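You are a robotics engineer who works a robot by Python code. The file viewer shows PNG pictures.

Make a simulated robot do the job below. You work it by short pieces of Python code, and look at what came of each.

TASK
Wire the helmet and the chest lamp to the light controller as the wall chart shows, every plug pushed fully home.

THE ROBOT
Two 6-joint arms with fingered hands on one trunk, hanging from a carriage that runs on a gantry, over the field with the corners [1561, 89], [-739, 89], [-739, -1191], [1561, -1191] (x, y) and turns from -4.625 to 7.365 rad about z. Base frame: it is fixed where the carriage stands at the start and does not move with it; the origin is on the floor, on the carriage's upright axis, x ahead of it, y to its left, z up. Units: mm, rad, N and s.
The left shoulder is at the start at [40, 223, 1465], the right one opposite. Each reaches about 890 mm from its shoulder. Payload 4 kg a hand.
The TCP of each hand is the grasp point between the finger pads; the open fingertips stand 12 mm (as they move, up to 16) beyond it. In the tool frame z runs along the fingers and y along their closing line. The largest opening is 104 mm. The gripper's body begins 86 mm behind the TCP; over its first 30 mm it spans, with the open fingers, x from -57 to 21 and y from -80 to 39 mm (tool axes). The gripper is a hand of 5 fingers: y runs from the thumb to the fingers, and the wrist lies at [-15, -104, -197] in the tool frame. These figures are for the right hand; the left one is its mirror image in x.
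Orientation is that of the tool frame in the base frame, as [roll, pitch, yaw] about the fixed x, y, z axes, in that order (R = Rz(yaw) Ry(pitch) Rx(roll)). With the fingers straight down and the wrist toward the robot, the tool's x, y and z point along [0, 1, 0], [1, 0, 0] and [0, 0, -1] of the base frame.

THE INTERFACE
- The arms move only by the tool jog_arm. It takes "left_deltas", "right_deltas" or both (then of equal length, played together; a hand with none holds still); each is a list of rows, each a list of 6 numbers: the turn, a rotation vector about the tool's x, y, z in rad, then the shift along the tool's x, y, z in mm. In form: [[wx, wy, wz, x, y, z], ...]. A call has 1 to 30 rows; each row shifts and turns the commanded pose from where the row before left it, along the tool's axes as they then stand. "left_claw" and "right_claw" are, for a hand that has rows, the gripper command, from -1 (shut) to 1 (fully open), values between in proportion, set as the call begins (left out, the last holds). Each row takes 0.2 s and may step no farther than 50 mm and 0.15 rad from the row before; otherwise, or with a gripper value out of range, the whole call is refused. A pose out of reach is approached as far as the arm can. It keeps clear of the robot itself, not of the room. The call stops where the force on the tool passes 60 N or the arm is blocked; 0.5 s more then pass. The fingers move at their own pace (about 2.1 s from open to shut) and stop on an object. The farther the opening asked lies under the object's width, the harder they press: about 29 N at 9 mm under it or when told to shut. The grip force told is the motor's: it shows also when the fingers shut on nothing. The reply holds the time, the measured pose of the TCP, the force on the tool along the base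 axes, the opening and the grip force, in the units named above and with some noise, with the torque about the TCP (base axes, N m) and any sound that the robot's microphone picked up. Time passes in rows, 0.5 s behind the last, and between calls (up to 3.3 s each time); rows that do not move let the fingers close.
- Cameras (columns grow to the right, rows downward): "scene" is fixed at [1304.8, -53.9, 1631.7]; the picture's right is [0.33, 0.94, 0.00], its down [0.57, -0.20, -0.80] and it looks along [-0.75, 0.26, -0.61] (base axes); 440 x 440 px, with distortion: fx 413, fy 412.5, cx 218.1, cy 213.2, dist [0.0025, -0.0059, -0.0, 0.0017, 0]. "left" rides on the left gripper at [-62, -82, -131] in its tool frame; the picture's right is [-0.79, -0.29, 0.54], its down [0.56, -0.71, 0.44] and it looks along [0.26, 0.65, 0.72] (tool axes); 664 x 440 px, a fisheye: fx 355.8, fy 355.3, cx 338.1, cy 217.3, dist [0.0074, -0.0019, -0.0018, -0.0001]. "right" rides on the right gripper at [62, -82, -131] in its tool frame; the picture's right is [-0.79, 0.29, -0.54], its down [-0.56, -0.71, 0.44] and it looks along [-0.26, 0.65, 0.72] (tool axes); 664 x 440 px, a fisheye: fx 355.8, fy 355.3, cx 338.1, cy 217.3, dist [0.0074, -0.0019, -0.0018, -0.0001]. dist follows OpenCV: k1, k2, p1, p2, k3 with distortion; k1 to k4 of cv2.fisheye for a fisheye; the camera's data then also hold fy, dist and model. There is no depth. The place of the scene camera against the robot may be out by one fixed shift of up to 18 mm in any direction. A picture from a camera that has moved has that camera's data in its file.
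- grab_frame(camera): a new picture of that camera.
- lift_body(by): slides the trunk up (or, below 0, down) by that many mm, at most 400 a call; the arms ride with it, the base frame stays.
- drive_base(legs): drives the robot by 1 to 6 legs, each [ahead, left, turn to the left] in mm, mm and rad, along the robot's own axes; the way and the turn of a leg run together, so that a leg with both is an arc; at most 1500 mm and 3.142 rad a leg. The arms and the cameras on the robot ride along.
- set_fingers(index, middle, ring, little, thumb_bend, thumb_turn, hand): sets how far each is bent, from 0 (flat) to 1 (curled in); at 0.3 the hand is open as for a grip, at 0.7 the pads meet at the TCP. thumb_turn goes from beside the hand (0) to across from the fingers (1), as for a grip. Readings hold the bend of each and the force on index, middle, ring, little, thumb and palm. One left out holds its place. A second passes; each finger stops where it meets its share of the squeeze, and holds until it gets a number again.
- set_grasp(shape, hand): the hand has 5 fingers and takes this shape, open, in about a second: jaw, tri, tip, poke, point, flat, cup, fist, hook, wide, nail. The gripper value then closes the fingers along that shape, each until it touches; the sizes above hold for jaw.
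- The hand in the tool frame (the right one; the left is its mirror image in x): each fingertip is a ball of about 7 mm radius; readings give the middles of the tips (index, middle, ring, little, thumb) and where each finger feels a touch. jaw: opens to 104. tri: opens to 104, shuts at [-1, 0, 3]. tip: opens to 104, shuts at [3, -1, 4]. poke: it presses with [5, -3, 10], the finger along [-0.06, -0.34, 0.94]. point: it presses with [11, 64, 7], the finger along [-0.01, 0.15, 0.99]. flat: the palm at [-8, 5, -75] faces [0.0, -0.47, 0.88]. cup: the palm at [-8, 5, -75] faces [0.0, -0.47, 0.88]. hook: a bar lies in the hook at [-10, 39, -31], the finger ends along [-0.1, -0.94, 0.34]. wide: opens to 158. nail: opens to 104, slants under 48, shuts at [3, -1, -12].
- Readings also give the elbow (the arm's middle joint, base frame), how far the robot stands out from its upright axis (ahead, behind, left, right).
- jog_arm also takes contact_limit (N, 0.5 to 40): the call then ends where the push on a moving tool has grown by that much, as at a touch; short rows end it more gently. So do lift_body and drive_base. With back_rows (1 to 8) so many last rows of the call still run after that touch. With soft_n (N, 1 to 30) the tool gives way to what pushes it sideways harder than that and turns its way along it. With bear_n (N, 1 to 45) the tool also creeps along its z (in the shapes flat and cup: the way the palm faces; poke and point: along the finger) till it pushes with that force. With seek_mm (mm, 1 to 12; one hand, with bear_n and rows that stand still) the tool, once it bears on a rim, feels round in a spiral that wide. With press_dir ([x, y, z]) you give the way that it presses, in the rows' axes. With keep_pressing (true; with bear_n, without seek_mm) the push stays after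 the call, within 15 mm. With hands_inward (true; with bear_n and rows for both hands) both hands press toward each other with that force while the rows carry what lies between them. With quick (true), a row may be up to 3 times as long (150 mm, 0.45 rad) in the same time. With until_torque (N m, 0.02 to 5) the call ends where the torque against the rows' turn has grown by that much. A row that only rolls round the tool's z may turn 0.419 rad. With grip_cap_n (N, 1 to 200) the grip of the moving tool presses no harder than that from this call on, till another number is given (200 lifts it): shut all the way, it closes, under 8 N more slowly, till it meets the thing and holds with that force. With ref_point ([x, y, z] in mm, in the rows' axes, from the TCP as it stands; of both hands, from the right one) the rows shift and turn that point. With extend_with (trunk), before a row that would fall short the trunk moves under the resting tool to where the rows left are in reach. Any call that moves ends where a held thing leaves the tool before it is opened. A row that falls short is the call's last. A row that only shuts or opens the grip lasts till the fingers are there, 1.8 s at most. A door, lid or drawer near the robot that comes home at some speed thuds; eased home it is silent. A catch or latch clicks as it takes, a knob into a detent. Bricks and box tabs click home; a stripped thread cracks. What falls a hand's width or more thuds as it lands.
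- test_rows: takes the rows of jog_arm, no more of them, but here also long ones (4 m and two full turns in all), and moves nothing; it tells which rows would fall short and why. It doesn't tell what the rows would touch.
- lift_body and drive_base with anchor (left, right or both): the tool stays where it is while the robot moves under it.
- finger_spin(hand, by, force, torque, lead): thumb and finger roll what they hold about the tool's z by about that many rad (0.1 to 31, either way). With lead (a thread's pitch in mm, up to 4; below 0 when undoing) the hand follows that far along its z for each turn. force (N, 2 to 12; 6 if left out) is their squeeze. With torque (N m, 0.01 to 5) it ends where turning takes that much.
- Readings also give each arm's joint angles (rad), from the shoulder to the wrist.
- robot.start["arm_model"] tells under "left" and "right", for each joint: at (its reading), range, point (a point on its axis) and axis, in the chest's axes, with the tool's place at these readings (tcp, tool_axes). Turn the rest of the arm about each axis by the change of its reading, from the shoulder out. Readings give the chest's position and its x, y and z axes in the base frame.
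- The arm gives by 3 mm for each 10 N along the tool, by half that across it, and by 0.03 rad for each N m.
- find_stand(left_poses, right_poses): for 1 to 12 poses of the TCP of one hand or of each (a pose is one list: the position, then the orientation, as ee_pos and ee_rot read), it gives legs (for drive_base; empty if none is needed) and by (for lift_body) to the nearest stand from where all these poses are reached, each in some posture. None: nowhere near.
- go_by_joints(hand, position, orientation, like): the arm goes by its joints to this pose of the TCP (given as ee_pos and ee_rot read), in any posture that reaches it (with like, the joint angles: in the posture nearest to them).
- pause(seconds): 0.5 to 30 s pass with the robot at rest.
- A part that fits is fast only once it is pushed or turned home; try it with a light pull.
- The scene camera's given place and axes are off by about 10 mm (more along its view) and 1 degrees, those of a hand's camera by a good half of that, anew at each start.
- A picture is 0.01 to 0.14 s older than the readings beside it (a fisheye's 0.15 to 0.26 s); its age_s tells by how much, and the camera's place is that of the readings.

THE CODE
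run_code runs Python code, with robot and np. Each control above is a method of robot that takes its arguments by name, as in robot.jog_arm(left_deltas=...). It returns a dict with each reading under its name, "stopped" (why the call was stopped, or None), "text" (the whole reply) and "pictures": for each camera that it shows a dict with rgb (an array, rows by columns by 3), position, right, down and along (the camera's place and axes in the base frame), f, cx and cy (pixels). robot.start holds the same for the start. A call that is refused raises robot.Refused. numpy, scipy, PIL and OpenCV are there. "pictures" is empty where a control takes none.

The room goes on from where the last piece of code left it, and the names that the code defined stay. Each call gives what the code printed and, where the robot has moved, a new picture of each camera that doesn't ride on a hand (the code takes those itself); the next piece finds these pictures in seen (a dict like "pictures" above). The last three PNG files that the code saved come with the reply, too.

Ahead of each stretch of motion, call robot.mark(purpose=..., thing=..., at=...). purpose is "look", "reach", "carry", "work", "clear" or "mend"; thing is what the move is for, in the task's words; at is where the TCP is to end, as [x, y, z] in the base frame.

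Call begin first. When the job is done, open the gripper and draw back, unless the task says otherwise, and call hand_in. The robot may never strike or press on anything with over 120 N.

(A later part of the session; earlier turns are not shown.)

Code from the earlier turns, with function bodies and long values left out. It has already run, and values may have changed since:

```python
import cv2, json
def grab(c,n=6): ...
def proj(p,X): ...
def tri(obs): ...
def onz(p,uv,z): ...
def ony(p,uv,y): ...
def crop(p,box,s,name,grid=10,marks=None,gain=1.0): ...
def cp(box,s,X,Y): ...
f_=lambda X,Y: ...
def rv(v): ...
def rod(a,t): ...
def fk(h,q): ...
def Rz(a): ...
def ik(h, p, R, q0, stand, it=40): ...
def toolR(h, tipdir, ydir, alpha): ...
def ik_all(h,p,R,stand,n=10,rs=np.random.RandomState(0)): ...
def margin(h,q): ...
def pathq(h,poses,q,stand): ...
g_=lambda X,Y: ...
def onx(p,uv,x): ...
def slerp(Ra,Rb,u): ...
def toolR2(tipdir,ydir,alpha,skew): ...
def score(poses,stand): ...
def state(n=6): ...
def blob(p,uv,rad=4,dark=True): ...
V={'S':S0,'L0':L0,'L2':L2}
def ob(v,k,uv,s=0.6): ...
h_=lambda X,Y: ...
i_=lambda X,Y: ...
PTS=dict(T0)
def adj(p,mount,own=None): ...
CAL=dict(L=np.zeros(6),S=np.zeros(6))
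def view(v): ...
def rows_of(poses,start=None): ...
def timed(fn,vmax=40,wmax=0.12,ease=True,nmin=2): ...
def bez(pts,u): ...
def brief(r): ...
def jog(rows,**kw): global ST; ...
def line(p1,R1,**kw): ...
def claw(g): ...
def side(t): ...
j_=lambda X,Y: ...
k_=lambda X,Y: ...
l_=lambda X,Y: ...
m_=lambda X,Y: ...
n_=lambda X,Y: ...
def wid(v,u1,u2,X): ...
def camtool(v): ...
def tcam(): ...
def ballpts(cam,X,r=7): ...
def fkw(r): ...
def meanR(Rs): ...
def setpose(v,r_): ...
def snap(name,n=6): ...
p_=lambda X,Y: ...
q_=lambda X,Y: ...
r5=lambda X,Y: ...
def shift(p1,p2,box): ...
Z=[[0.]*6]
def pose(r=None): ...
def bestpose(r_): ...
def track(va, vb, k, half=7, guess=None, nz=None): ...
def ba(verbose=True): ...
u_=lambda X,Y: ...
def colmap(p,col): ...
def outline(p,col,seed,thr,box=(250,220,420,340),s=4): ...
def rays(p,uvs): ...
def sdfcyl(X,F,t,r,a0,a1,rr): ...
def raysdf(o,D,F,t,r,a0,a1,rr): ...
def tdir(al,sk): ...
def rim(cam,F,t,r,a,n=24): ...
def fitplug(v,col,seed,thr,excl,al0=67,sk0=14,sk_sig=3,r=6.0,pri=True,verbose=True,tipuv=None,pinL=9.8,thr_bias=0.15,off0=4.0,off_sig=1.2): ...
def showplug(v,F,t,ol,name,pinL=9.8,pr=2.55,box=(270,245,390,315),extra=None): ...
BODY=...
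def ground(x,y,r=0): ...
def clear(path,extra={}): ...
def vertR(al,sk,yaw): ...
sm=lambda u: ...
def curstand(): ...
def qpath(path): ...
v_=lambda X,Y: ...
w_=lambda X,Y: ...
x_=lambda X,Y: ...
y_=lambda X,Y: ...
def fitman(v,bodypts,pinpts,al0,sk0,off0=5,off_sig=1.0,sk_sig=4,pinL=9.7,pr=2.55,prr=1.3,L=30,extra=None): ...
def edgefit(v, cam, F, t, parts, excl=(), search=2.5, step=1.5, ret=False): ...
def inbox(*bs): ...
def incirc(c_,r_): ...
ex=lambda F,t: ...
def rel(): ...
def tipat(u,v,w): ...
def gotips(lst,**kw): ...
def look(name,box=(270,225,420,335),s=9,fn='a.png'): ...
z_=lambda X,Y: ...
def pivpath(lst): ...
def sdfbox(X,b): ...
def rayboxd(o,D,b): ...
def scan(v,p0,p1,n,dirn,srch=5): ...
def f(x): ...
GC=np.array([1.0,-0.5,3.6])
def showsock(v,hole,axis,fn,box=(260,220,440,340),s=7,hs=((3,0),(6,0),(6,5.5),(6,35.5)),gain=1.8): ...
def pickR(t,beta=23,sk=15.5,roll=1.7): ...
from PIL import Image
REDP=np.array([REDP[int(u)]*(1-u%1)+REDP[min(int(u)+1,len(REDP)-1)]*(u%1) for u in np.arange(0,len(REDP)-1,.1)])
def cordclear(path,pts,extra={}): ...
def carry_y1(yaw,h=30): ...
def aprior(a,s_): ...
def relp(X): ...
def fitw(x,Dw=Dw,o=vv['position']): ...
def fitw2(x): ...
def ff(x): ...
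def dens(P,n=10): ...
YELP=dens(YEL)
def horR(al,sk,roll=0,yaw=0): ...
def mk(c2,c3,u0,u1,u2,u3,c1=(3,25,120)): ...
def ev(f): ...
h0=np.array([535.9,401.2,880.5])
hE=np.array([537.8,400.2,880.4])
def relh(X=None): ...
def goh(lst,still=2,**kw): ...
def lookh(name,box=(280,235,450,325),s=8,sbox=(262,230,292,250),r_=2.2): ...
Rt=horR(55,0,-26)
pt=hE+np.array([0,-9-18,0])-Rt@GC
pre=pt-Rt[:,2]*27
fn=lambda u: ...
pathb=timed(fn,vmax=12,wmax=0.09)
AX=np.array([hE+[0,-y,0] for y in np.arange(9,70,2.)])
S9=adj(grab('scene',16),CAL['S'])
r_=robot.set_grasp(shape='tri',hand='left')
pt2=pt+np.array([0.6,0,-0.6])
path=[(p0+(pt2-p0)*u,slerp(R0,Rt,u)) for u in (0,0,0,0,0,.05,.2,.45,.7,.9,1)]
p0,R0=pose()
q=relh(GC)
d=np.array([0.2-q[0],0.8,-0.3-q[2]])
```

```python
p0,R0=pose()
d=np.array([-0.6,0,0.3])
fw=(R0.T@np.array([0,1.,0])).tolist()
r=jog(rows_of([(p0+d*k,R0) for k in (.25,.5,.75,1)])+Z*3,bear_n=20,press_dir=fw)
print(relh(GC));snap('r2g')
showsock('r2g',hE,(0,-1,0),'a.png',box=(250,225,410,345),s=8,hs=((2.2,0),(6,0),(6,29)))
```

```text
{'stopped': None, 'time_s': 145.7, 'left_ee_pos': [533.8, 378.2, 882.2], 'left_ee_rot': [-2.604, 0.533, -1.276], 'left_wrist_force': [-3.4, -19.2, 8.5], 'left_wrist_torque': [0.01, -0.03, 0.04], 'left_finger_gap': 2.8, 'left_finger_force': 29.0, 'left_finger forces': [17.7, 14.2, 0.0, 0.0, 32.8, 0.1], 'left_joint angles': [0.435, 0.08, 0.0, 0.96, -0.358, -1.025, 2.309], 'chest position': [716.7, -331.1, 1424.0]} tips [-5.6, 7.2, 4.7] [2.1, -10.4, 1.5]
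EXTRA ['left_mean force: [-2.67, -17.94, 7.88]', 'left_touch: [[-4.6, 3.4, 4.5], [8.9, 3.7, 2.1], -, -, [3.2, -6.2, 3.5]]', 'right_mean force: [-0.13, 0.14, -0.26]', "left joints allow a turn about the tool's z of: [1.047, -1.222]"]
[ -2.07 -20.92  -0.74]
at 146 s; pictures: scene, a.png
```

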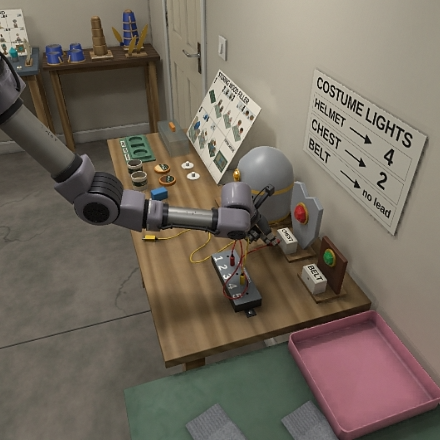

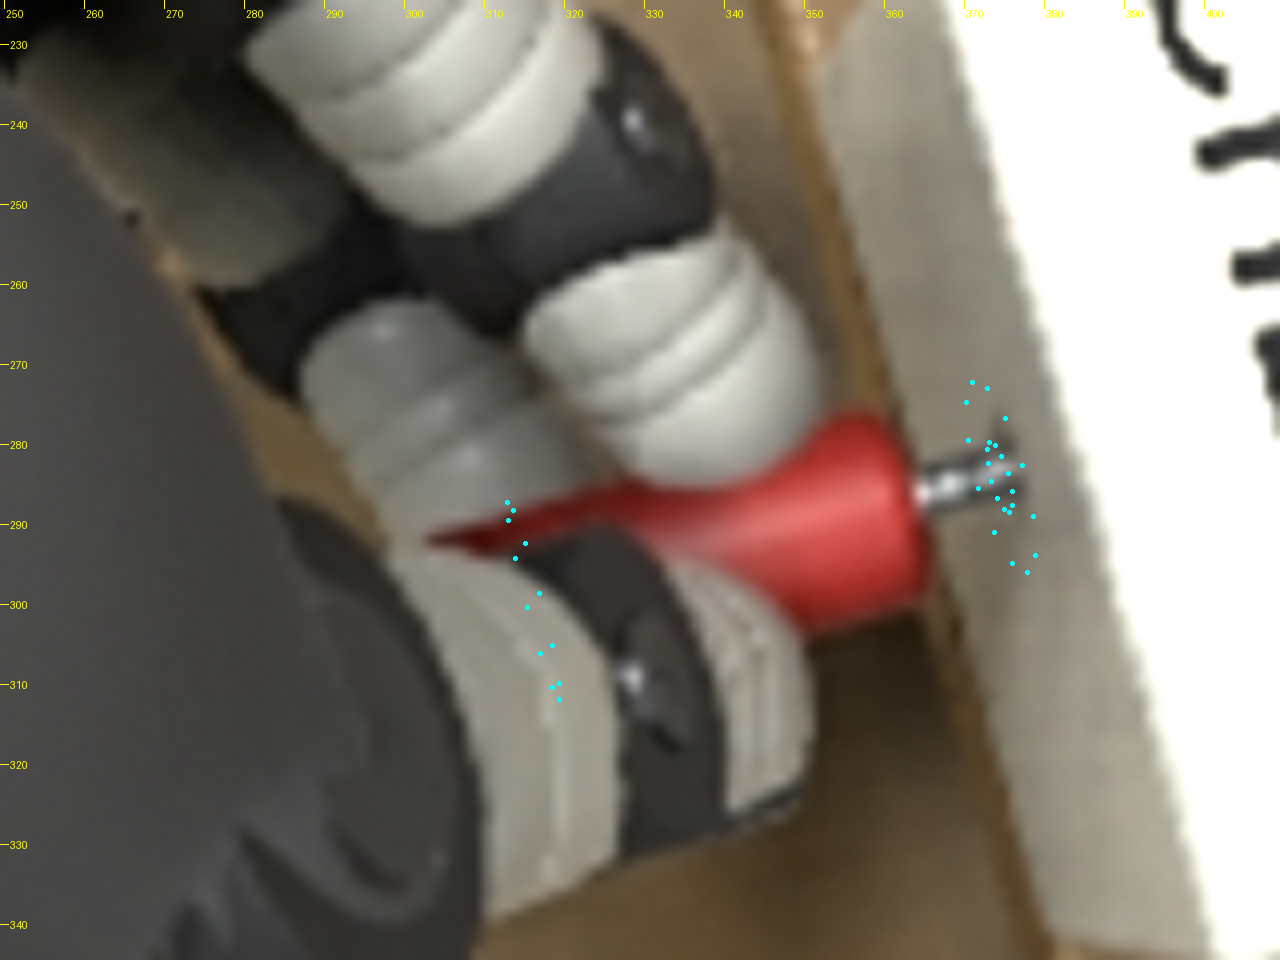

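```python
p0,R0=pose()
d=np.array([-0.4,0,2.7])
fw=(R0.T@np.array([0,1.,0])).tolist()
r=jog(rows_of([(p0+d*k,R0) for k in (.35,.7,1)])+Z*4,bear_n=20,press_dir=fw)
print(relh(GC));snap('r2h')
showsock('r2h',hE,(0,-1,0),'a.png',box=(250,225,410,345),s=8,hs=((2.2,0),(6,0),(6,29)))
```

```text
{'stopped': None, 'time_s': 147.3, 'left_ee_pos': [533.4, 378.2, 883.6], 'left_ee_rot': [-2.607, 0.532, -1.277], 'left_wrist_force': [-3.8, -18.2, 4.8], 'left_wrist_torque': [-0.05, 0.0, 0.04], 'left_finger_gap': 2.8, 'left_finger_force': 29.4, 'left_finger forces': [16.5, 15.1, 0.0, 0.1, 30.3, 0.0], 'left_joint angles': [0.442, 0.08, 0.0, 0.956, -0.354, -1.031, 2.306], 'chest position': [716.7, -331.3, 1423.9]} tips [-5.6, 7.2, 4.7] [2.1, -10.4, 1.5]
EXTRA ['left_mean force: [-3.19, -18.1, 4.61]', 'left_touch: [[-4.4, 3.7, 4.3], [8.7, 4.7, 2.8], -, -, [2.9, -6.1, 2.6]]', 'right_mean force: [-0.35, 0.19, 0.06]', "left joints allow a turn about the tool's z of: [1.047, -1.222]"]
[ -1.91 -20.45   0.47]
at 147 s; pictures: scene, a.png
```

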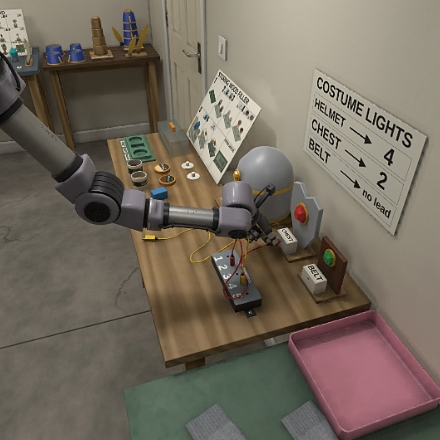

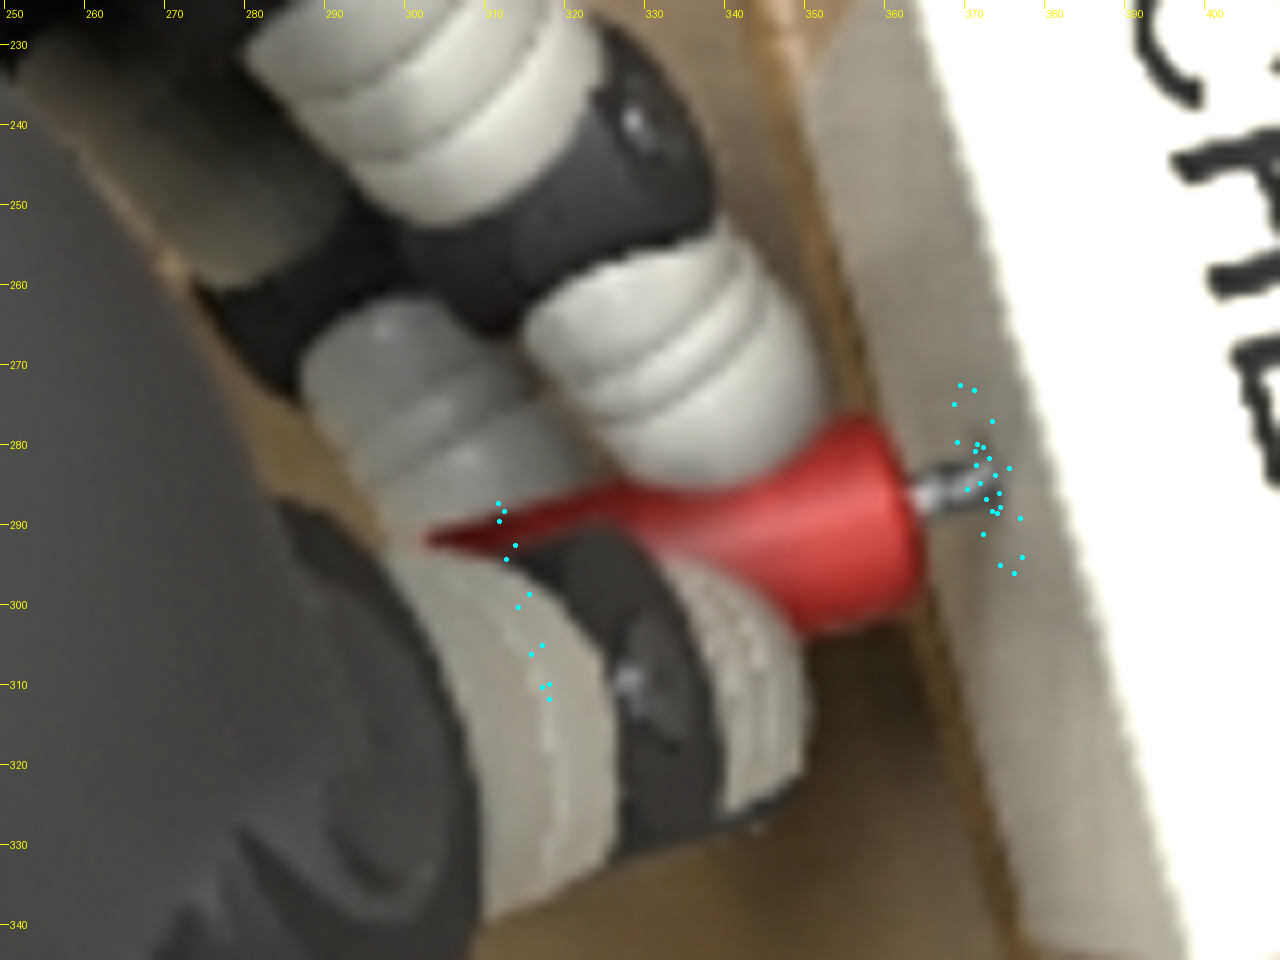

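```python
p0,R0=pose()
d=np.array([-2.2,0,3.4])
fw=(R0.T@np.array([0,1.,0])).tolist()
r=jog(rows_of([(p0+d*k,R0) for k in (.35,.7,1)])+Z*4,bear_n=24,press_dir=fw)
print(relh(GC));snap('r2i')
showsock('r2i',hE,(0,-1,0),'a.png',box=(250,225,410,345),s=8,hs=((2.2,0),(6,0),(6,29)))
```

```text
{'stopped': None, 'time_s': 148.9, 'left_ee_pos': [530.3, 387.2, 886.6], 'left_ee_rot': [-2.608, 0.53, -1.278], 'left_wrist_force': [-1.1, -20.6, 5.7], 'left_wrist_torque': [-0.07, -0.01, 0.07], 'left_finger_gap': 2.6, 'left_finger_force': 29.0, 'left_finger forces': [21.2, 15.5, 0.0, 0.0, 30.2, 0.1], 'left_joint angles': [0.471, 0.087, 0.0, 0.918, -0.347, -1.023, 2.3], 'chest position': [716.9, -331.5, 1424.0]} tips [-5.9, 4.5, 2.3] [4.6, -11.1, 1.8]
EXTRA ['left_mean force: [-0.98, -18.68, 3.88]', 'left_touch: [[-4.0, 2.5, 8.6], [8.3, 4.9, 2.7], -, -, [4.8, -6.9, 2.9]]', 'right_mean force: [0.07, 0.15, 0.17]', "left joints allow a turn about the tool's z of: [1.047, -1.047]", 'heard: snap']
[ -4.42 -12.14   3.09]
at 149 s; pictures: scene, a.png
```

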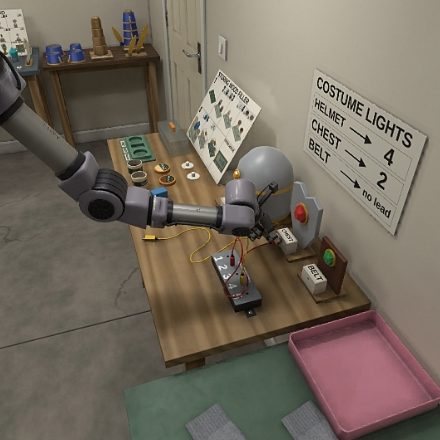

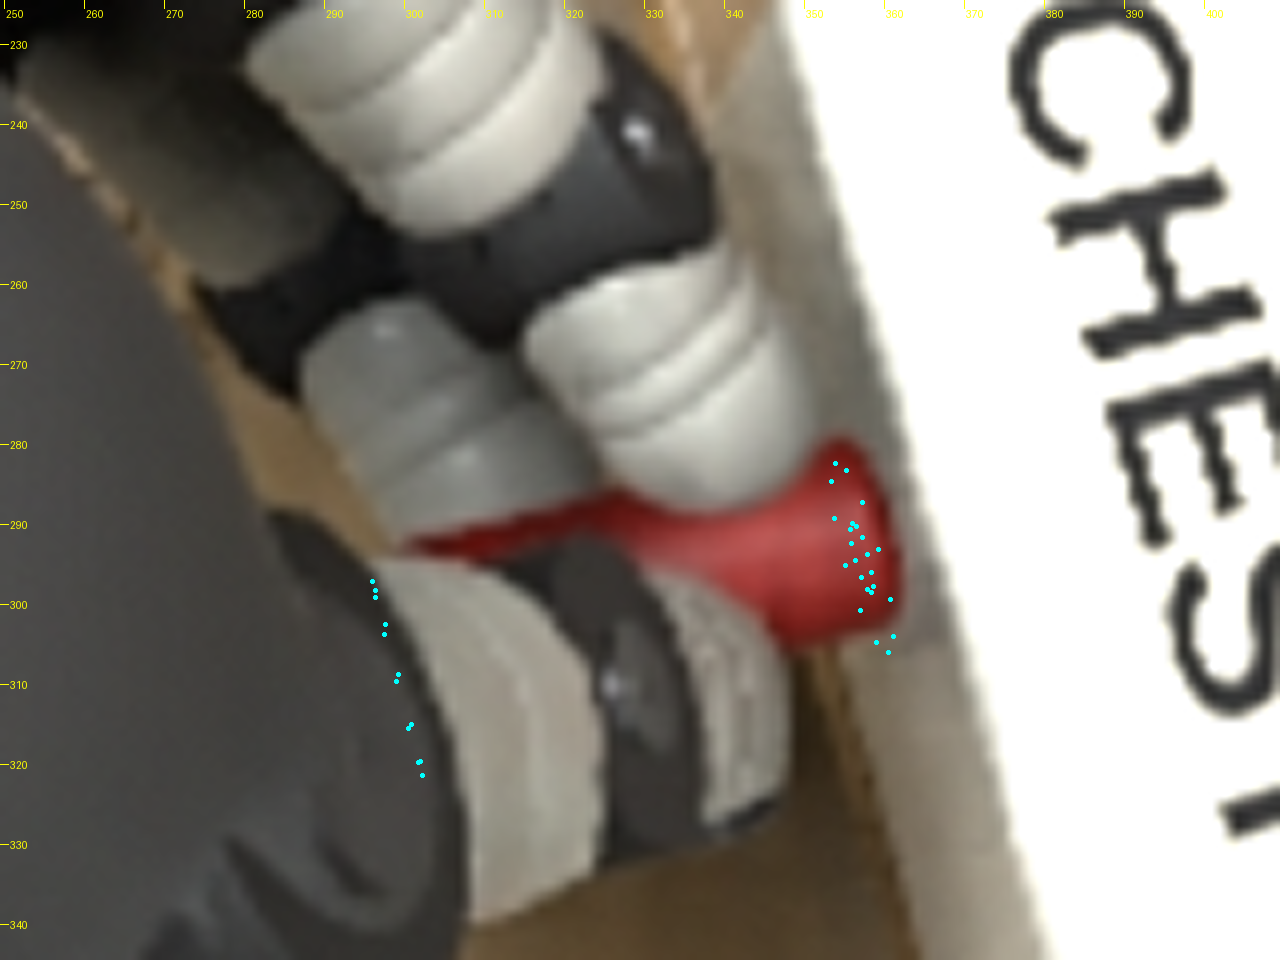

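```python
y2c=np.array([365,58,845.]);heS=np.array([335.6,301.5,880.5])
tiles=[]
for nm,X in (('y2',y2c),('he',heS)):
    c=[]
    for v in V:
        if v=='S' or 'position' not in V[v]: continue
        try: cam=view(v)
        except Exception as e: continue
        d=X-cam['position']
        if d@cam['along']<=0: continue
        u=proj(cam,X)[0]
        if 10<u[0]<654 and 10<u[1]<430: c.append((round(np.linalg.norm(d)),v,u.round(0)))
    c.sort(key=lambda a:a[0]);print(nm,c[:10])
    row=[]
    for dd,v,u in c[:5]:
        im=np.clip(V[v]['rgb']*1.3,0,255).astype(np.uint8);w=int(356*28/dd)
        M=np.array([[150/w,0,150-u[0]*150/w],[0,150/w,150-u[1]*150/w]]);row.append(cv2.warpAffine(im,M,(300,300),flags=cv2.INTER_CUBIC))
    while len(row)<5: row.append(np.zeros((300,300,3),np.uint8))
    tiles.append(np.hstack(row))
Image.fromarray(np.vstack(tiles)).save('a.png')
```

```text
y2 [(414, 'r2look', array([ 28., 111.])), (422, 'r2a', array([ 26., 109.])), (426, 'r2b', array([ 23., 110.])), (430, 'r2c', array([ 21., 112.])), (503, 'r2w', array([ 40., 122.]))]
he [(274, 'r2e', array([163.,  22.])), (275, 'r2f', array([162.,  21.])), (275, 'r2g', array([153.,  25.])), (276, 'r2h', array([153.,  26.])), (278, 'r2i', array([143.,  35.])), (281, 'r2d', array([189.,  43.])), (404, 'L0', array([533., 381.])), (480, 'L2', array([291., 358.]))]
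at 149 s; pictures: a.png
```

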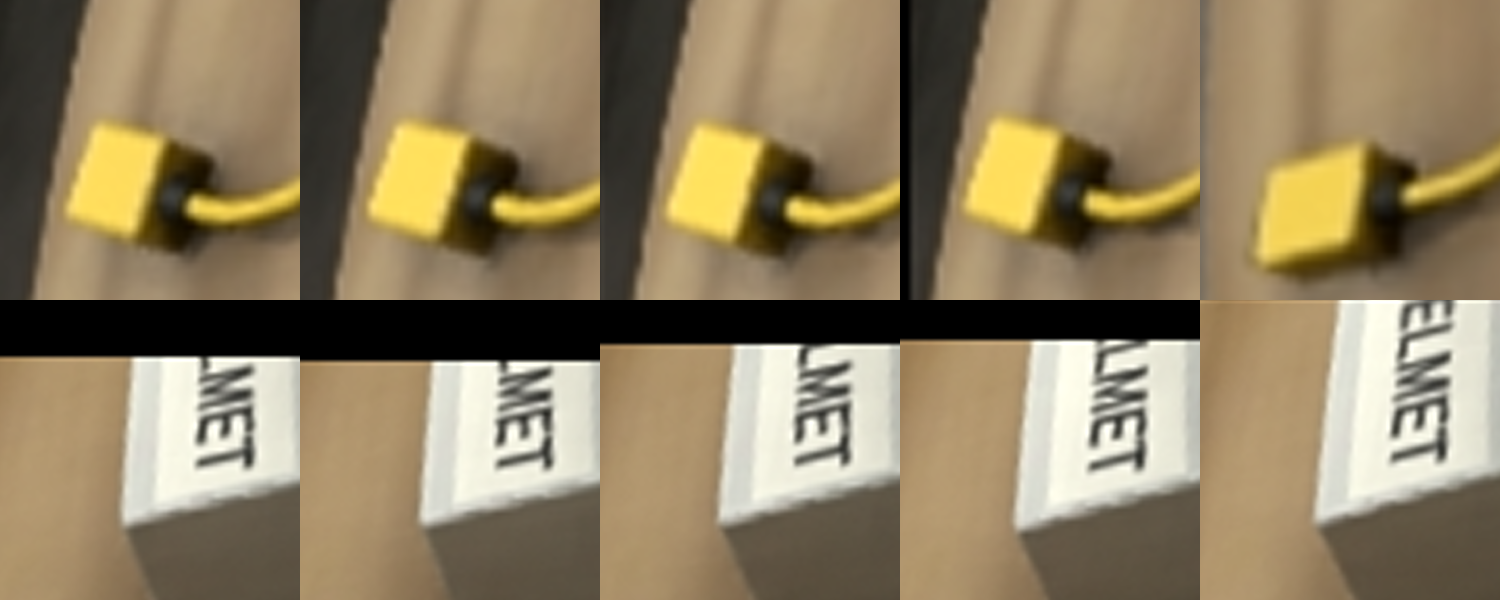

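```python
crop(V['L0'],(500,350,570,410),12,'a.png',gain=1.2)
crop(V['r2look'],(5,95,60,140),18,'b.png',gain=1.2,grid=5)
S10=adj(grab('scene',16),CAL['S']);crop(S10,(132,225,172,250),28,'c.png',gain=1.1,grid=2)
```

```text
at 149 s; pictures: a.png, b.png, c.png
```

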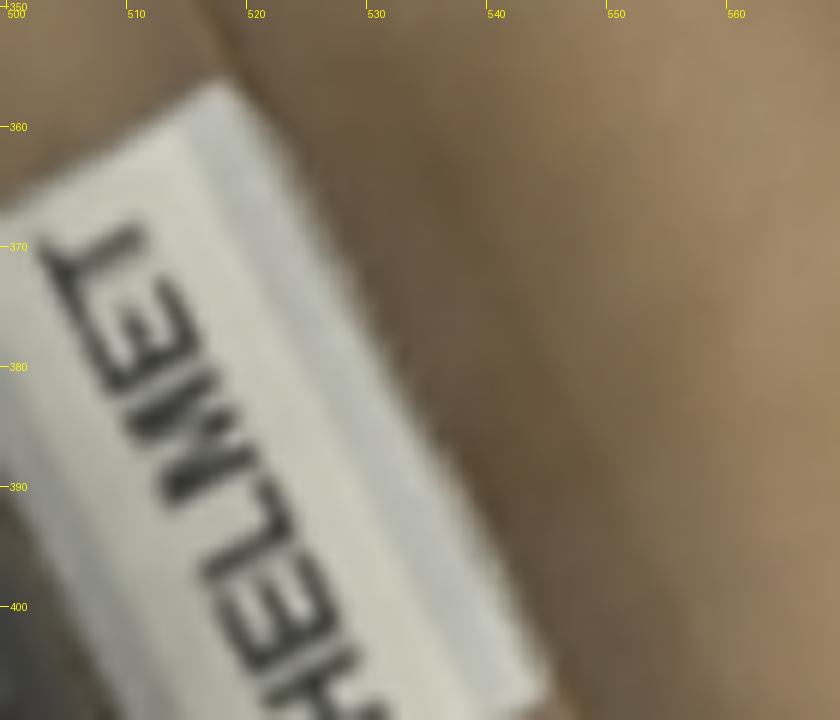

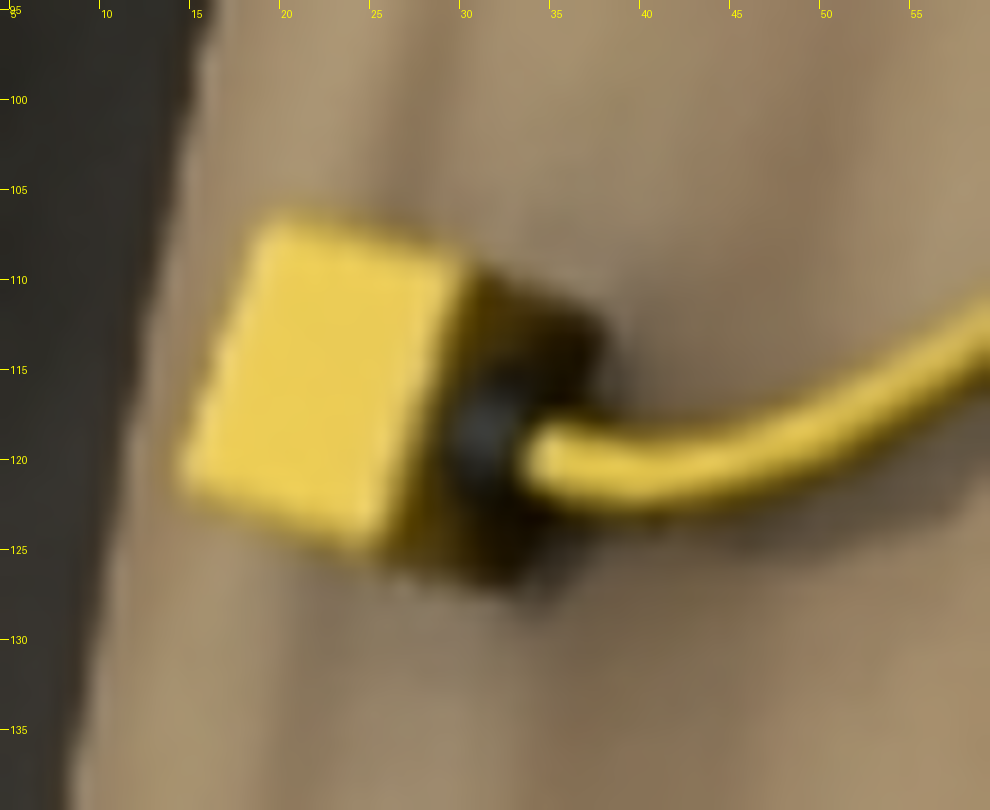

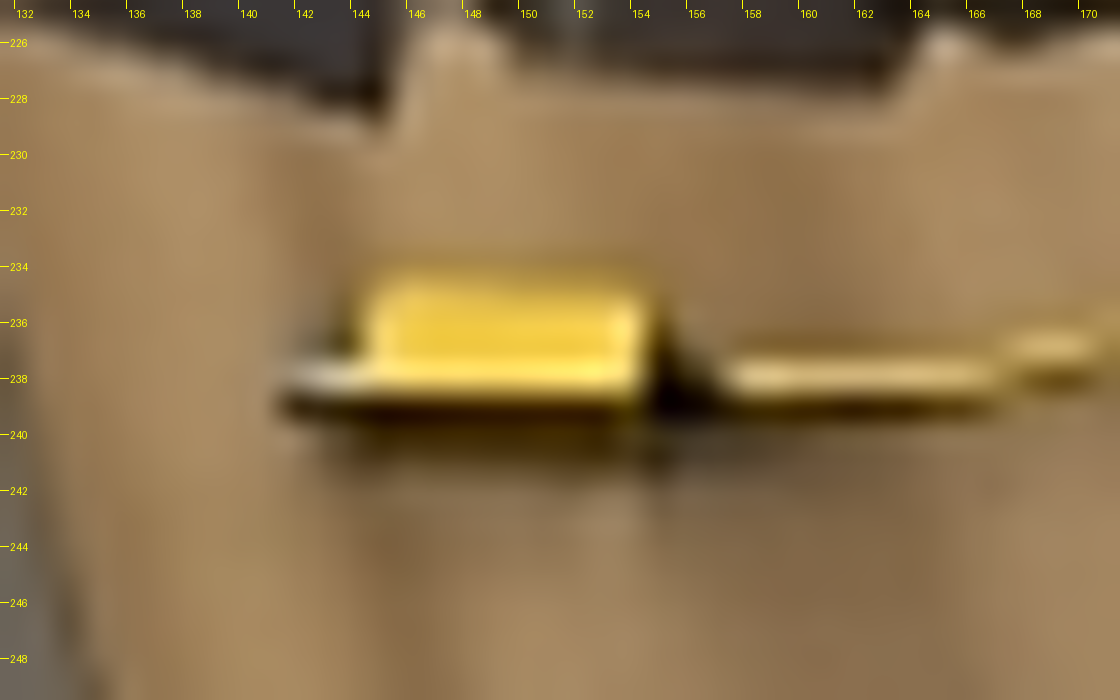

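```python
cam=view('r2look')
cs=[tri([(cam,a),(S10,b)]) for a,b in [((19.3,106.6),(144.8,234.2)),((30.5,109),(154.3,234.5)),((25.7,125),(154.3,238.5)),((14.5,121.8),(144.5,238.5))]]
for c in cs: print(c)
print(onz(cam,(38.3,112),840.2),onz(cam,(33,127.7),840.2))
for z in (850,852,854): print(z,[onz(cam,a,z).round(1) for a in [(19.3,106.6),(30.5,109),(25.7,125),(14.5,121.8)]],[onz(S10,b,z).round(1) for b in [(144.8,234.2),(154.3,234.5),(154.3,238.5),(144.5,238.5)]])
```

```text
(array([359.28,  48.73, 852.84]), [1.0149363136418699, 1.0149363136416931])
(array([369.62,  75.03, 852.64]), [1.2367926578017785, 1.2367926578016393])
(array([385.99,  71.4 , 852.51]), [0.3728553910316336, 0.37285539103160337])
(array([375.66,  44.36, 852.23]), [0.23925661028436154, 0.23925661028423362])
[369.63  73.62 840.2 ] [384.78  67.55 840.2 ]
850 [array([358.1,  44.9, 850. ]), array([369. ,  72.2, 850. ]), array([384.6,  67.5, 850. ]), array([373.6,  39.7, 850. ])] [array([354.2,  49.1, 850. ]), array([364.5,  75.4, 850. ]), array([382.4,  71.8, 850. ]), array([373.4,  44.6, 850. ])]
852 [array([359.9,  48.7, 852. ]), array([370.7,  75.7, 852. ]), array([386.1,  71. , 852. ]), array([375.2,  43.5, 852. ])] [array([356.7,  48.8, 852. ]), array([366.9,  75.1, 852. ]), array([384.8,  71.5, 852. ]), array([375.8,  44.4, 852. ])]
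854 [array([361.7,  52.5, 854. ]), array([372.3,  79.2, 854. ]), array([387.6,  74.6, 854. ]), array([376.8,  47.4, 854. ])] [array([359.1,  48.6, 854. ]), array([369.3,  74.8, 854. ]), array([387.2,  71.2, 854. ]), array([378.2,  44.2, 854. ])]
at 149 s; pictures: none, as the robot has not moved
```

```python
from matplotlib.path import Path as MP
```

```text
Traceback (most recent call last):
  File "code127", line 1, in <module>
    from matplotlib.path import Path as MP
ModuleNotFoundError: No module named 'matplotlib'
at 149 s; pictures: none, as the robot has not moved
```

```python
handpoly=np.array([(0,175),(120,135),(200,108),(240,115),(305,160),(345,205),(362,250),(372,330),(368,375),(320,400),(230,405),(140,440),(0,440)],np.int32)
mask=np.zeros((440,664),np.uint8);cv2.fillPoly(mask,[handpoly],1)
tc=tcam();best=[]
import itertools
for yaw_,al,roll,x,y,z in itertools.product((-75,-60,-45,-30,-15),(55,65,75),(-15,0,15),(340,370,400,430),(170,200,230),(905,930)):
    R=horR(al,0,roll,yaw_);p=np.array([x,y,z],float)
    Xt=R.T@(heS-p);u=proj(tc,Xt)[0]
    if not(20<u[0]<640 and 20<u[1]<420): continue
    if mask[int(u[1]),int(u[0])-8] : continue
    c=p+R@tc['position'];d=heS-c;D=np.linalg.norm(d)
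    best.append((d[1]/D/D*356,yaw_,al,roll,x,y,z,round(D),u.round(0)))
best.sort(key=lambda a:-a[0])
for x in (340,370,400,430):
    for b in [b for b in best if b[4]==x][:4]: print(np.round(b[0],2),b[1:])
```

```text
1.13 (-60, 55, 15, 340, 200, 905, 260, array([362., 214.]))
1.12 (-45, 55, 15, 340, 230, 905, 232, array([381., 241.]))
1.1 (-60, 65, 15, 340, 200, 905, 256, array([372., 203.]))
1.09 (-45, 55, 15, 340, 200, 905, 255, array([397., 218.]))
1.01 (-45, 55, 15, 370, 200, 905, 265, array([360., 209.]))
0.99 (-60, 65, 15, 370, 170, 905, 289, array([343., 183.]))
0.99 (-60, 55, 0, 370, 170, 905, 278, array([328., 151.]))
0.98 (-45, 55, 15, 370, 170, 905, 288, array([376., 191.]))
0.91 (-45, 55, 15, 400, 170, 905, 300, array([343., 185.]))
0.9 (-60, 55, -15, 400, 170, 905, 266, array([287., 104.]))
0.89 (-45, 55, 0, 400, 170, 905, 286, array([339., 144.]))
0.88 (-45, 55, 0, 400, 200, 905, 266, array([320., 164.]))
0.84 (-60, 55, -15, 430, 170, 905, 276, array([250.,  97.]))
0.82 (-45, 55, 0, 430, 170, 905, 299, array([307., 134.]))
0.81 (-45, 55, -15, 430, 170, 905, 279, array([305.,  89.]))
0.78 (-30, 55, -15, 430, 170, 905, 280, array([360.,  92.]))
at 149 s; pictures: none, as the robot has not moved
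```

```python
p0,R0=pose()
a=p0+np.array([0,-3,0]);b=a-R0[:,2]*38+np.array([0,0,6])
path0=[(p0+np.array([0.5,-2.5,0]),R0),(p0+np.array([1.5,-4,-0.5]),R0),(p0+np.array([1.5,-4,-0.5])-R0[:,2]*2,R0),(a-R0[:,2]*10,R0),(a-R0[:,2]*24+[0,0,2],R0),(b,R0)]
Rw=horR(58,0,10,-52);pw=np.array([372,190,912.])
pts=[b,b+np.array([-20,-15,70]),np.array([450,240,985.]),pw]
path1=timed(lambda u:(bez(pts,u),slerp(R0,Rw,sm(np.clip((u-.1)/.9,0,1)))),vmax=30,wmax=0.12)
print(len(path1));qpath(path0+path1)
ex={'idxT':((-8,26,4),7),'thT':((0,-27,3),7),'knuck':((-5,45,-60),14),'knuck2':((25,45,-60),14)}
print(clear(path1,ex));print(cordclear(path1,YELP,ex))
def helm(path,extra={}):
    out={}
    for k,(c_,r_) in {**BODY,**extra}.items():
        vals=[]
        for p,R in path:
            X=p+R@np.array(c_,float);d=np.hypot(np.hypot(X[0]-337,X[1]-432),max(X[2]-965,0))-99
            vals.append(min(d,np.linalg.norm(X-[337,328,975])-16)-r_)
        out[k]=round(float(min(vals)))
    return out
print(helm(path1,ex))
tx=robot.test_rows(left_deltas=rows_of(path0+path1))['text'];print(tx[:200])
```

```text
13
margin 0.49 sv 0.16 n 19 [-0.49  0.57  1.63 -0.53 -0.43  2.  ] max dq [0.09 0.06 0.13 0.1  0.14 0.11]
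{'cam': (np.float64(193.2), 12), 'thumbIP': (np.float64(77.3), 12), 'thumbB': (np.float64(124.1), 12), 'idxPIP': (np.float64(95.5), 0), 'idxDIP': (np.float64(84.2), 12), 'ring': (np.float64(78.3), 12), 'little': (np.float64(79.6), 12), 'littleM': (np.float64(107.0), 12), 'wrist': (np.float64(152.4), 12), 'cuff': (np.float64(128.5), 12), 'idxT': (np.float64(70.1), 12), 'thT': (np.float64(57.6), 12), 'knuck': (np.float64(105.7), 0), 'knuck2': (np.float64(90.6), 0)}
{'cam': (np.float64(164.2), 0), 'thumbIP': (np.float64(62.8), 0), 'thumbB': (np.float64(83.3), 0), 'idxPIP': (np.float64(85.5), 0), 'idxDIP': (np.float64(79.6), 0), 'ring': (np.float64(40.3), 0), 'little': (np.float64(32.1), 0), 'littleM': (np.float64(53.9), 0), 'wrist': (np.float64(121.3), 0), 'cuff': (np.float64(79.8), 0), 'idxT': (np.float64(81.7), 1), 'thT': (np.float64(51.8), 3), 'knuck': (np.float64(85.6), 0), 'knuck2': (np.float64(63.2), 0)}
{'cam': 147, 'thumbIP': 105, 'thumbB': 109, 'idxPIP': 44, 'idxDIP': 54, 'ring': 87, 'little': 100, 'littleM': 106, 'wrist': 163, 'cuff': 121, 'idxT': 55, 'thT': 104, 'knuck': 40, 'knuck2': 63}
every row is in reach
left fingertips at the last pose, as now bent (base frame): [[377.0, 208.0, 914.0], [362.0, 205.0, 906.0], [336.0, 155.0, 953.0], [324.0, 143.0, 948.0], [378.0, 191.0, 907.0]]
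at 149 s; pictures: scene
```

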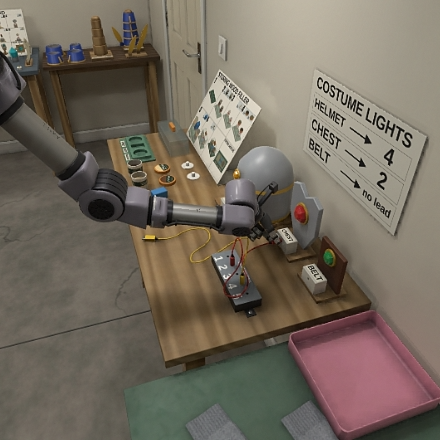

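```python
t2=np.array([-0.36,-0.933,0]);t2/=np.linalg.norm(t2)
Ry=toolR2(t2,side(t2),np.radians(86),0);py=np.array([373,61,849.])-Ry@GC;hov=py+[0,0,55]
def yawpath(pa,Ra,pb,Rb,dyaw,mid,u0=0.,u1=1.,v0=0.,v1=1.):
    Rb0=Rz(-dyaw)@Rb
    def f(u):
        k=sm(np.clip((u-u0)/(u1-u0),0,1));k2=sm(np.clip((u-v0)/(v1-v0),0,1))
        return (bez([pa]+list(mid)+[pb],u),Rz(dyaw*k)@slerp(Ra,Rb0,k2))
    return f
for al_,roll_ in ((58,10),(65,5),(70,0),(62,0)):
    Rw=horR(al_,0,roll_,-52)
    path1=timed(lambda u:(bez(pts,u),slerp(R0,Rw,sm(np.clip((u-.1)/.9,0,1)))),vmax=30,wmax=0.12)
    dy=np.arctan2(t2[1],t2[0])-np.radians(38)
    path2=timed(yawpath(pw,Rw,hov,Ry,dy,[np.array([372,120,925.])],v1=.5),vmax=30,wmax=0.14)
    print(al_,roll_,len(path1),len(path2));Q=qpath(path0+path1+path2);print(np.array(Q)[len(path0+path1)-1::4].round(2))
    Xt=Rw.T@(heS-pw);print('pix',proj(tc,Xt),(heS-pw-Rw@tc['position']))
Rh=horR(86,0,0)
Qh=pathq('left',[(heS+[0,d,0]-Rh@GC,Rh) for d in (-45,-25,-12)],np.array([0.1,0.5,1.2,-0.5,-1.2,2.0]),curstand());print(Qh)
```

```text
58 10 13 21
margin 0.49 sv 0.16 n 40 [-0.29  0.96  1.7   1.58 -1.43 -1.63] max dq [0.09 0.06 0.13 0.25 0.14 0.29]
[[-0.49  0.57  1.63 -0.53 -0.43  2.  ]
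 [-0.6   0.76  1.82  0.05 -0.49  1.3 ]
 [-0.64  0.94  1.89  0.56 -0.49  0.55]
 [-0.64  1.15  1.87  1.35 -0.48 -0.44]
 [-0.43  1.1   1.74  1.71 -0.94 -1.21]
 [-0.27  0.96  1.68  1.59 -1.41 -1.6 ]]
pix [[346.44 195.34]] [ -92.03  204.36 -158.33]
65 5 13 21
margin 0.49 sv 0.17 n 40 [-0.29  0.96  1.7   1.58 -1.43 -1.63] max dq [0.09 0.06 0.12 0.24 0.13 0.29]
[[-0.44  0.57  1.74 -0.2  -0.67  1.64]
 [-0.56  0.75  1.86  0.13 -0.62  1.19]
 [-0.63  0.94  1.9   0.56 -0.51  0.52]
 [-0.63  1.15  1.87  1.37 -0.49 -0.47]
 [-0.43  1.1   1.73  1.71 -0.95 -1.21]
 [-0.27  0.96  1.68  1.59 -1.41 -1.6 ]]
pix [[350.17 176.89]] [ -98.86  184.53 -167.77]
70 0 13 21
margin 0.49 sv 0.17 n 40 [-0.29  0.96  1.7   1.58 -1.43 -1.63] max dq [0.08 0.06 0.12 0.24 0.13 0.29]
[[-0.39  0.59  1.79 -0.02 -0.84  1.48]
 [-0.53  0.75  1.88  0.19 -0.72  1.11]
 [-0.63  0.94  1.9   0.56 -0.53  0.51]
 [-0.63  1.15  1.87  1.38 -0.49 -0.48]
 [-0.43  1.1   1.73  1.71 -0.95 -1.21]
 [-0.27  0.96  1.68  1.59 -1.41 -1.6 ]]
pix [[349.64 160.46]] [-101.21  167.16 -174.69]
62 0 13 21
margin 0.49 sv 0.17 n 40 [-0.29  0.96  1.7   1.58 -1.43 -1.63] max dq [0.09 0.07 0.13 0.25 0.14 0.29]
[[-0.45  0.63  1.75 -0.04 -0.65  1.63]
 [-0.56  0.78  1.86  0.22 -0.63  1.18]
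 [-0.63  0.94  1.9   0.56 -0.52  0.54]
 [-0.64  1.15  1.87  1.35 -0.48 -0.44]
 [-0.43  1.1   1.74  1.71 -0.94 -1.21]
 [-0.27  0.96  1.68  1.59 -1.41 -1.6 ]]
pix [[345.28 167.85]] [ -85.38  179.53 -175.64]
(np.float64(0.5121393830650893), np.float64(0.300715856577398), [array([ 0.27,  0.32,  1.13, -0.34, -1.49,  1.84]), array([ 0.35,  0.31,  1.02, -0.35, -1.45,  1.83]), array([ 0.4 ,  0.31,  0.94, -0.37, -1.42,  1.83])])
at 149 s; pictures: none, as the robot has not moved
```

```python
Rw=horR(62,0,4,-52)
path1=timed(lambda u:(bez(pts,u),slerp(R0,Rw,sm(np.clip((u-.1)/.9,0,1)))),vmax=30,wmax=0.12)
robot.mark(purpose='clear',thing='red lead chest plug',at=b.round(0).tolist())
r=jog(rows_of(path0),left_claw=claw(34))
snap('r2out',3)
robot.mark(purpose='reach',thing='yellow lead helmet plug',at=py.round(0).tolist())
r=jog(rows_of(path1)+Z*2)
snap('hew',10)
Image.fromarray(np.clip(V['hew']['rgb']*1.2,0,255).astype(np.uint8)).save('b.png')
u=proj(view('hew'),heS)[0].round().astype(int)
crop(V['hew'],(u[0]-55,u[1]-55,u[0]+55,u[1]+55),10,'a.png',gain=1.3,marks=proj(view('hew'),[PTS[k] for k in ('heFL','heFR','heBL','heBR')]))
S11=adj(grab('scene',16),CAL['S']);crop(S11,(135,185,315,330),6,'c.png',gain=1.3)
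```

```text
{'stopped': None, 'time_s': 150.6, 'left_ee_pos': [519.6, 373.8, 924.5], 'left_ee_rot': [-2.603, 0.543, -1.273], 'left_wrist_force': [0.9, 0.0, 0.6], 'left_wrist_torque': [-0.04, -0.01, -0.03], 'left_finger_gap': 32.7, 'left_finger_force': 0.0, 'left_finger forces': [0.0, 0.0, 0.0, 0.0, 0.0, 0.0], 'left_joint angles': [0.379, 0.11, 0.0, 1.178, -0.304, -1.171, 2.244], 'chest position': [716.9, -328.8, 1423.7]} tips [-8.4, 26.5, 4.2] [1.1, -24.7, 3.3]
EXTRA ["left joints allow a turn about the tool's z of: [1.222, -1.222]"]
{'stopped': None, 'time_s': 153.6, 'left_ee_pos': [372.8, 188.5, 910.5], 'left_ee_rot': [3.06, 0.487, -2.516], 'left_wrist_force': [0.0, 0.3, -0.9], 'left_wrist_torque': [0.01, 0.04, 0.05], 'left_finger_gap': 31.6, 'left_finger_force': 0.1, 'left_finger forces': [0.0, 0.1, 0.0, 0.0, 0.0, 0.0], 'left_joint angles': [-0.471, 0.59, 0.0, 1.735, -0.199, -0.602, 1.705], 'chest position': [716.8, -328.9, 1423.7]} tips [-7.8, 24.2, 3.8] [1.1, -24.7, 3.3]
EXTRA ['left_mean force: [-0.05, 0.13, -0.18]', 'right_mean force: [-0.31, -0.19, 0.42]', "left joints allow a turn about the tool's z of: [0.349, -2.094]"]
at 154 s; pictures: scene, b.png, a.png, c.png
```

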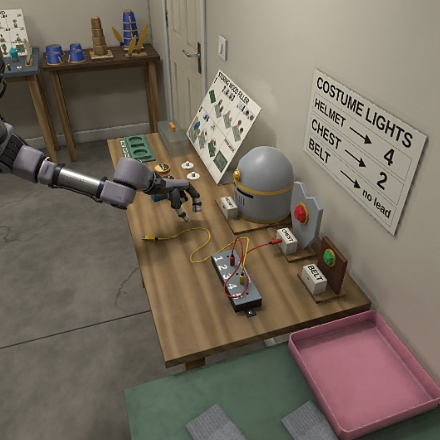

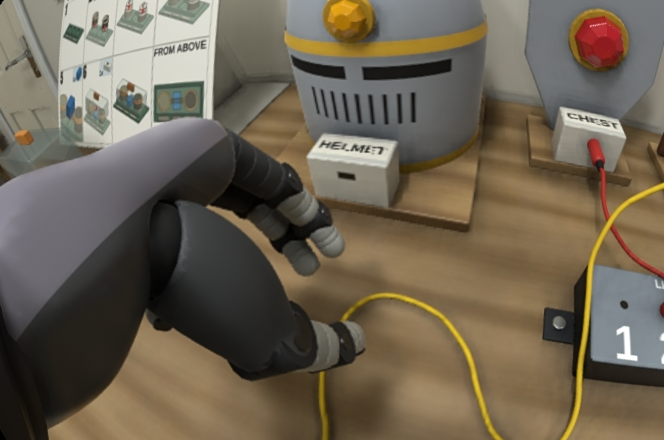

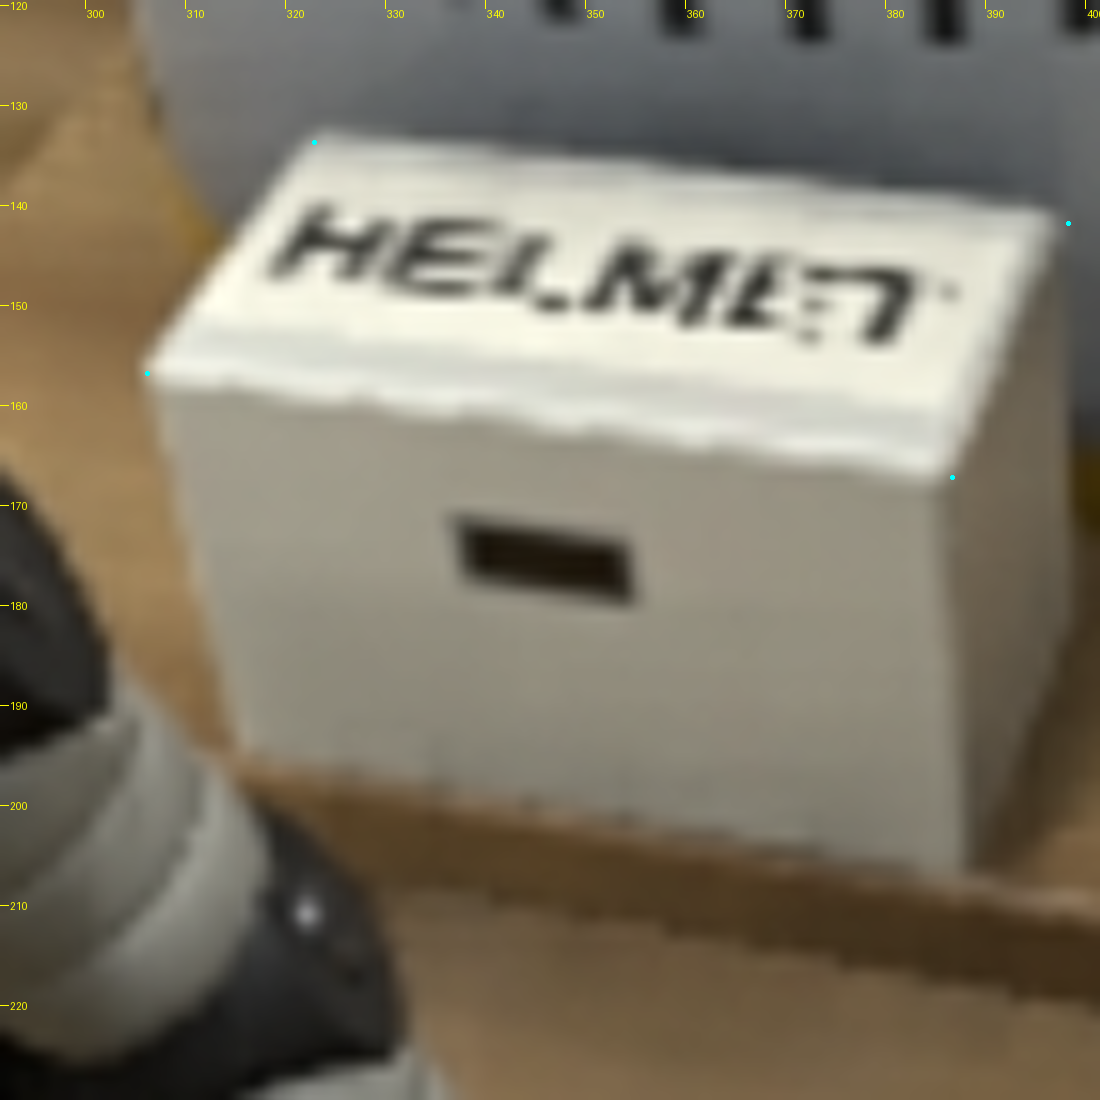

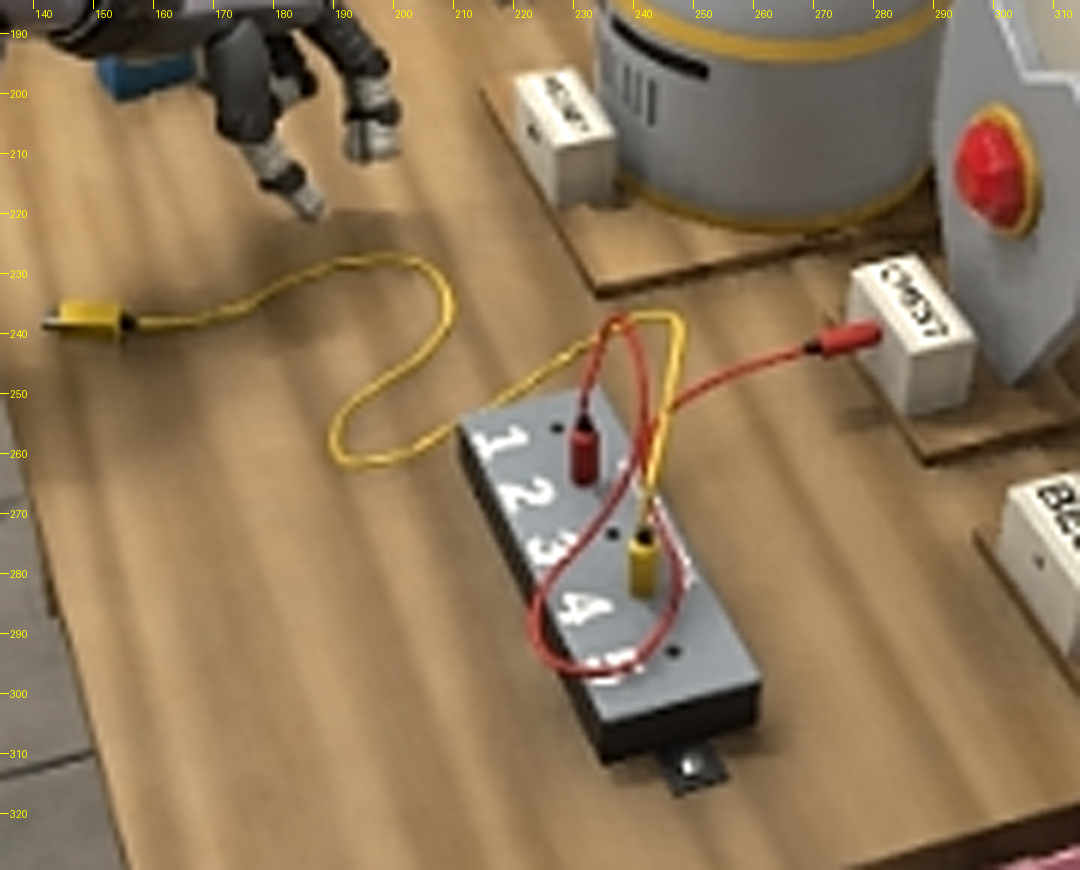

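```python
snap('hew',40)
im=V['hew']['rgb'][164:188,330:362];g=np.clip((im/110.)**0.6*255,0,255).astype(np.uint8)
Image.fromarray(cv2.resize(g,None,fx=34,fy=34,interpolation=cv2.INTER_CUBIC)).save('a.png')
print(V['hew']['rgb'].mean(2)[169:182,334:358].round(0).astype(int))
cam=view('hew');o_=(291,120)
for y in (301.0,):
    cs=np.array([ony(cam,cp(o_,10,*q),y) for q in [(452,514),(631,537),(638,606),(464,582)]]);print(cs,cs.mean(0))
    cs=np.array([ony(cam,cp(o_,10,*q),y) for q in [(143,372),(950,478),(966,880),(240,752)]]);print(cs,cs.mean(0))
crop(V['hew'],(560,110,640,190),12,'b.png',gain=1.3)
```

```text
[[120 120 119 119 120 120 120 120 120 119 119 119 118 118 118 118 118 118 118 118 118 117 117 117]
 [120 120 118 117 117 118 119 120 120 120 120 120 120 119 119 119 118 118 118 118 117 117 118 117]
 [120 119 108  97  89  92  97 102 105 109 112 116 117 118 119 120 120 119 119 119 118 118 118 117]
 [120 119 105  86  64  62  65  70  75  80  86  91  95  98 101 105 108 110 111 113 114 117 118 117]
 [120 120 110  87  50  32  26  28  32  35  40  45  50  58  65  73  80  86  92  97 103 114 119 118]
 [120 120 114  91  51  27  17  17  19  20  22  25  27  32  36  41  45  49  53  62  79 104 117 118]
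 [120 121 116  95  55  30  17  17  19  19  19  19  19  19  19  19  19  20  21  34  58  95 115 118]
 [120 120 119 100  63  36  21  20  21  20  20  20  19  18  18  18  17  17  17  27  50  91 114 119]
 [118 118 118 106  81  61  47  43  38  34  29  26  23  21  18  18  17  17  17  24  44  87 112 119]
 [116 116 117 111  99  89  80  74  67  60  54  49  44  40  36  33  30  28  26  27  41  82 109 118]
 [114 114 115 114 111 109 108 106 103 100  97  93  88  82  77  72  66  60  53  47  50  82 105 116]
 [113 113 113 113 113 114 115 115 115 114 114 112 109 106 102  99  95  91  86  80  78  94 107 114]
 [111 111 111 111 111 112 113 113 114 114 115 115 114 115 115 115 115 116 115 114 111 111 112 114]]
[[327.05 301.   883.71]
 [341.53 301.   883.93]
 [341.32 301.   877.17]
 [327.03 301.   876.98]] [334.23 301.   880.45]
[[302.87 301.   893.87]
 [366.62 301.   893.74]
 [366.01 301.   853.91]
 [303.25 301.   854.3 ]] [334.69 301.   873.95]
at 154 s; pictures: a.png, b.png
```

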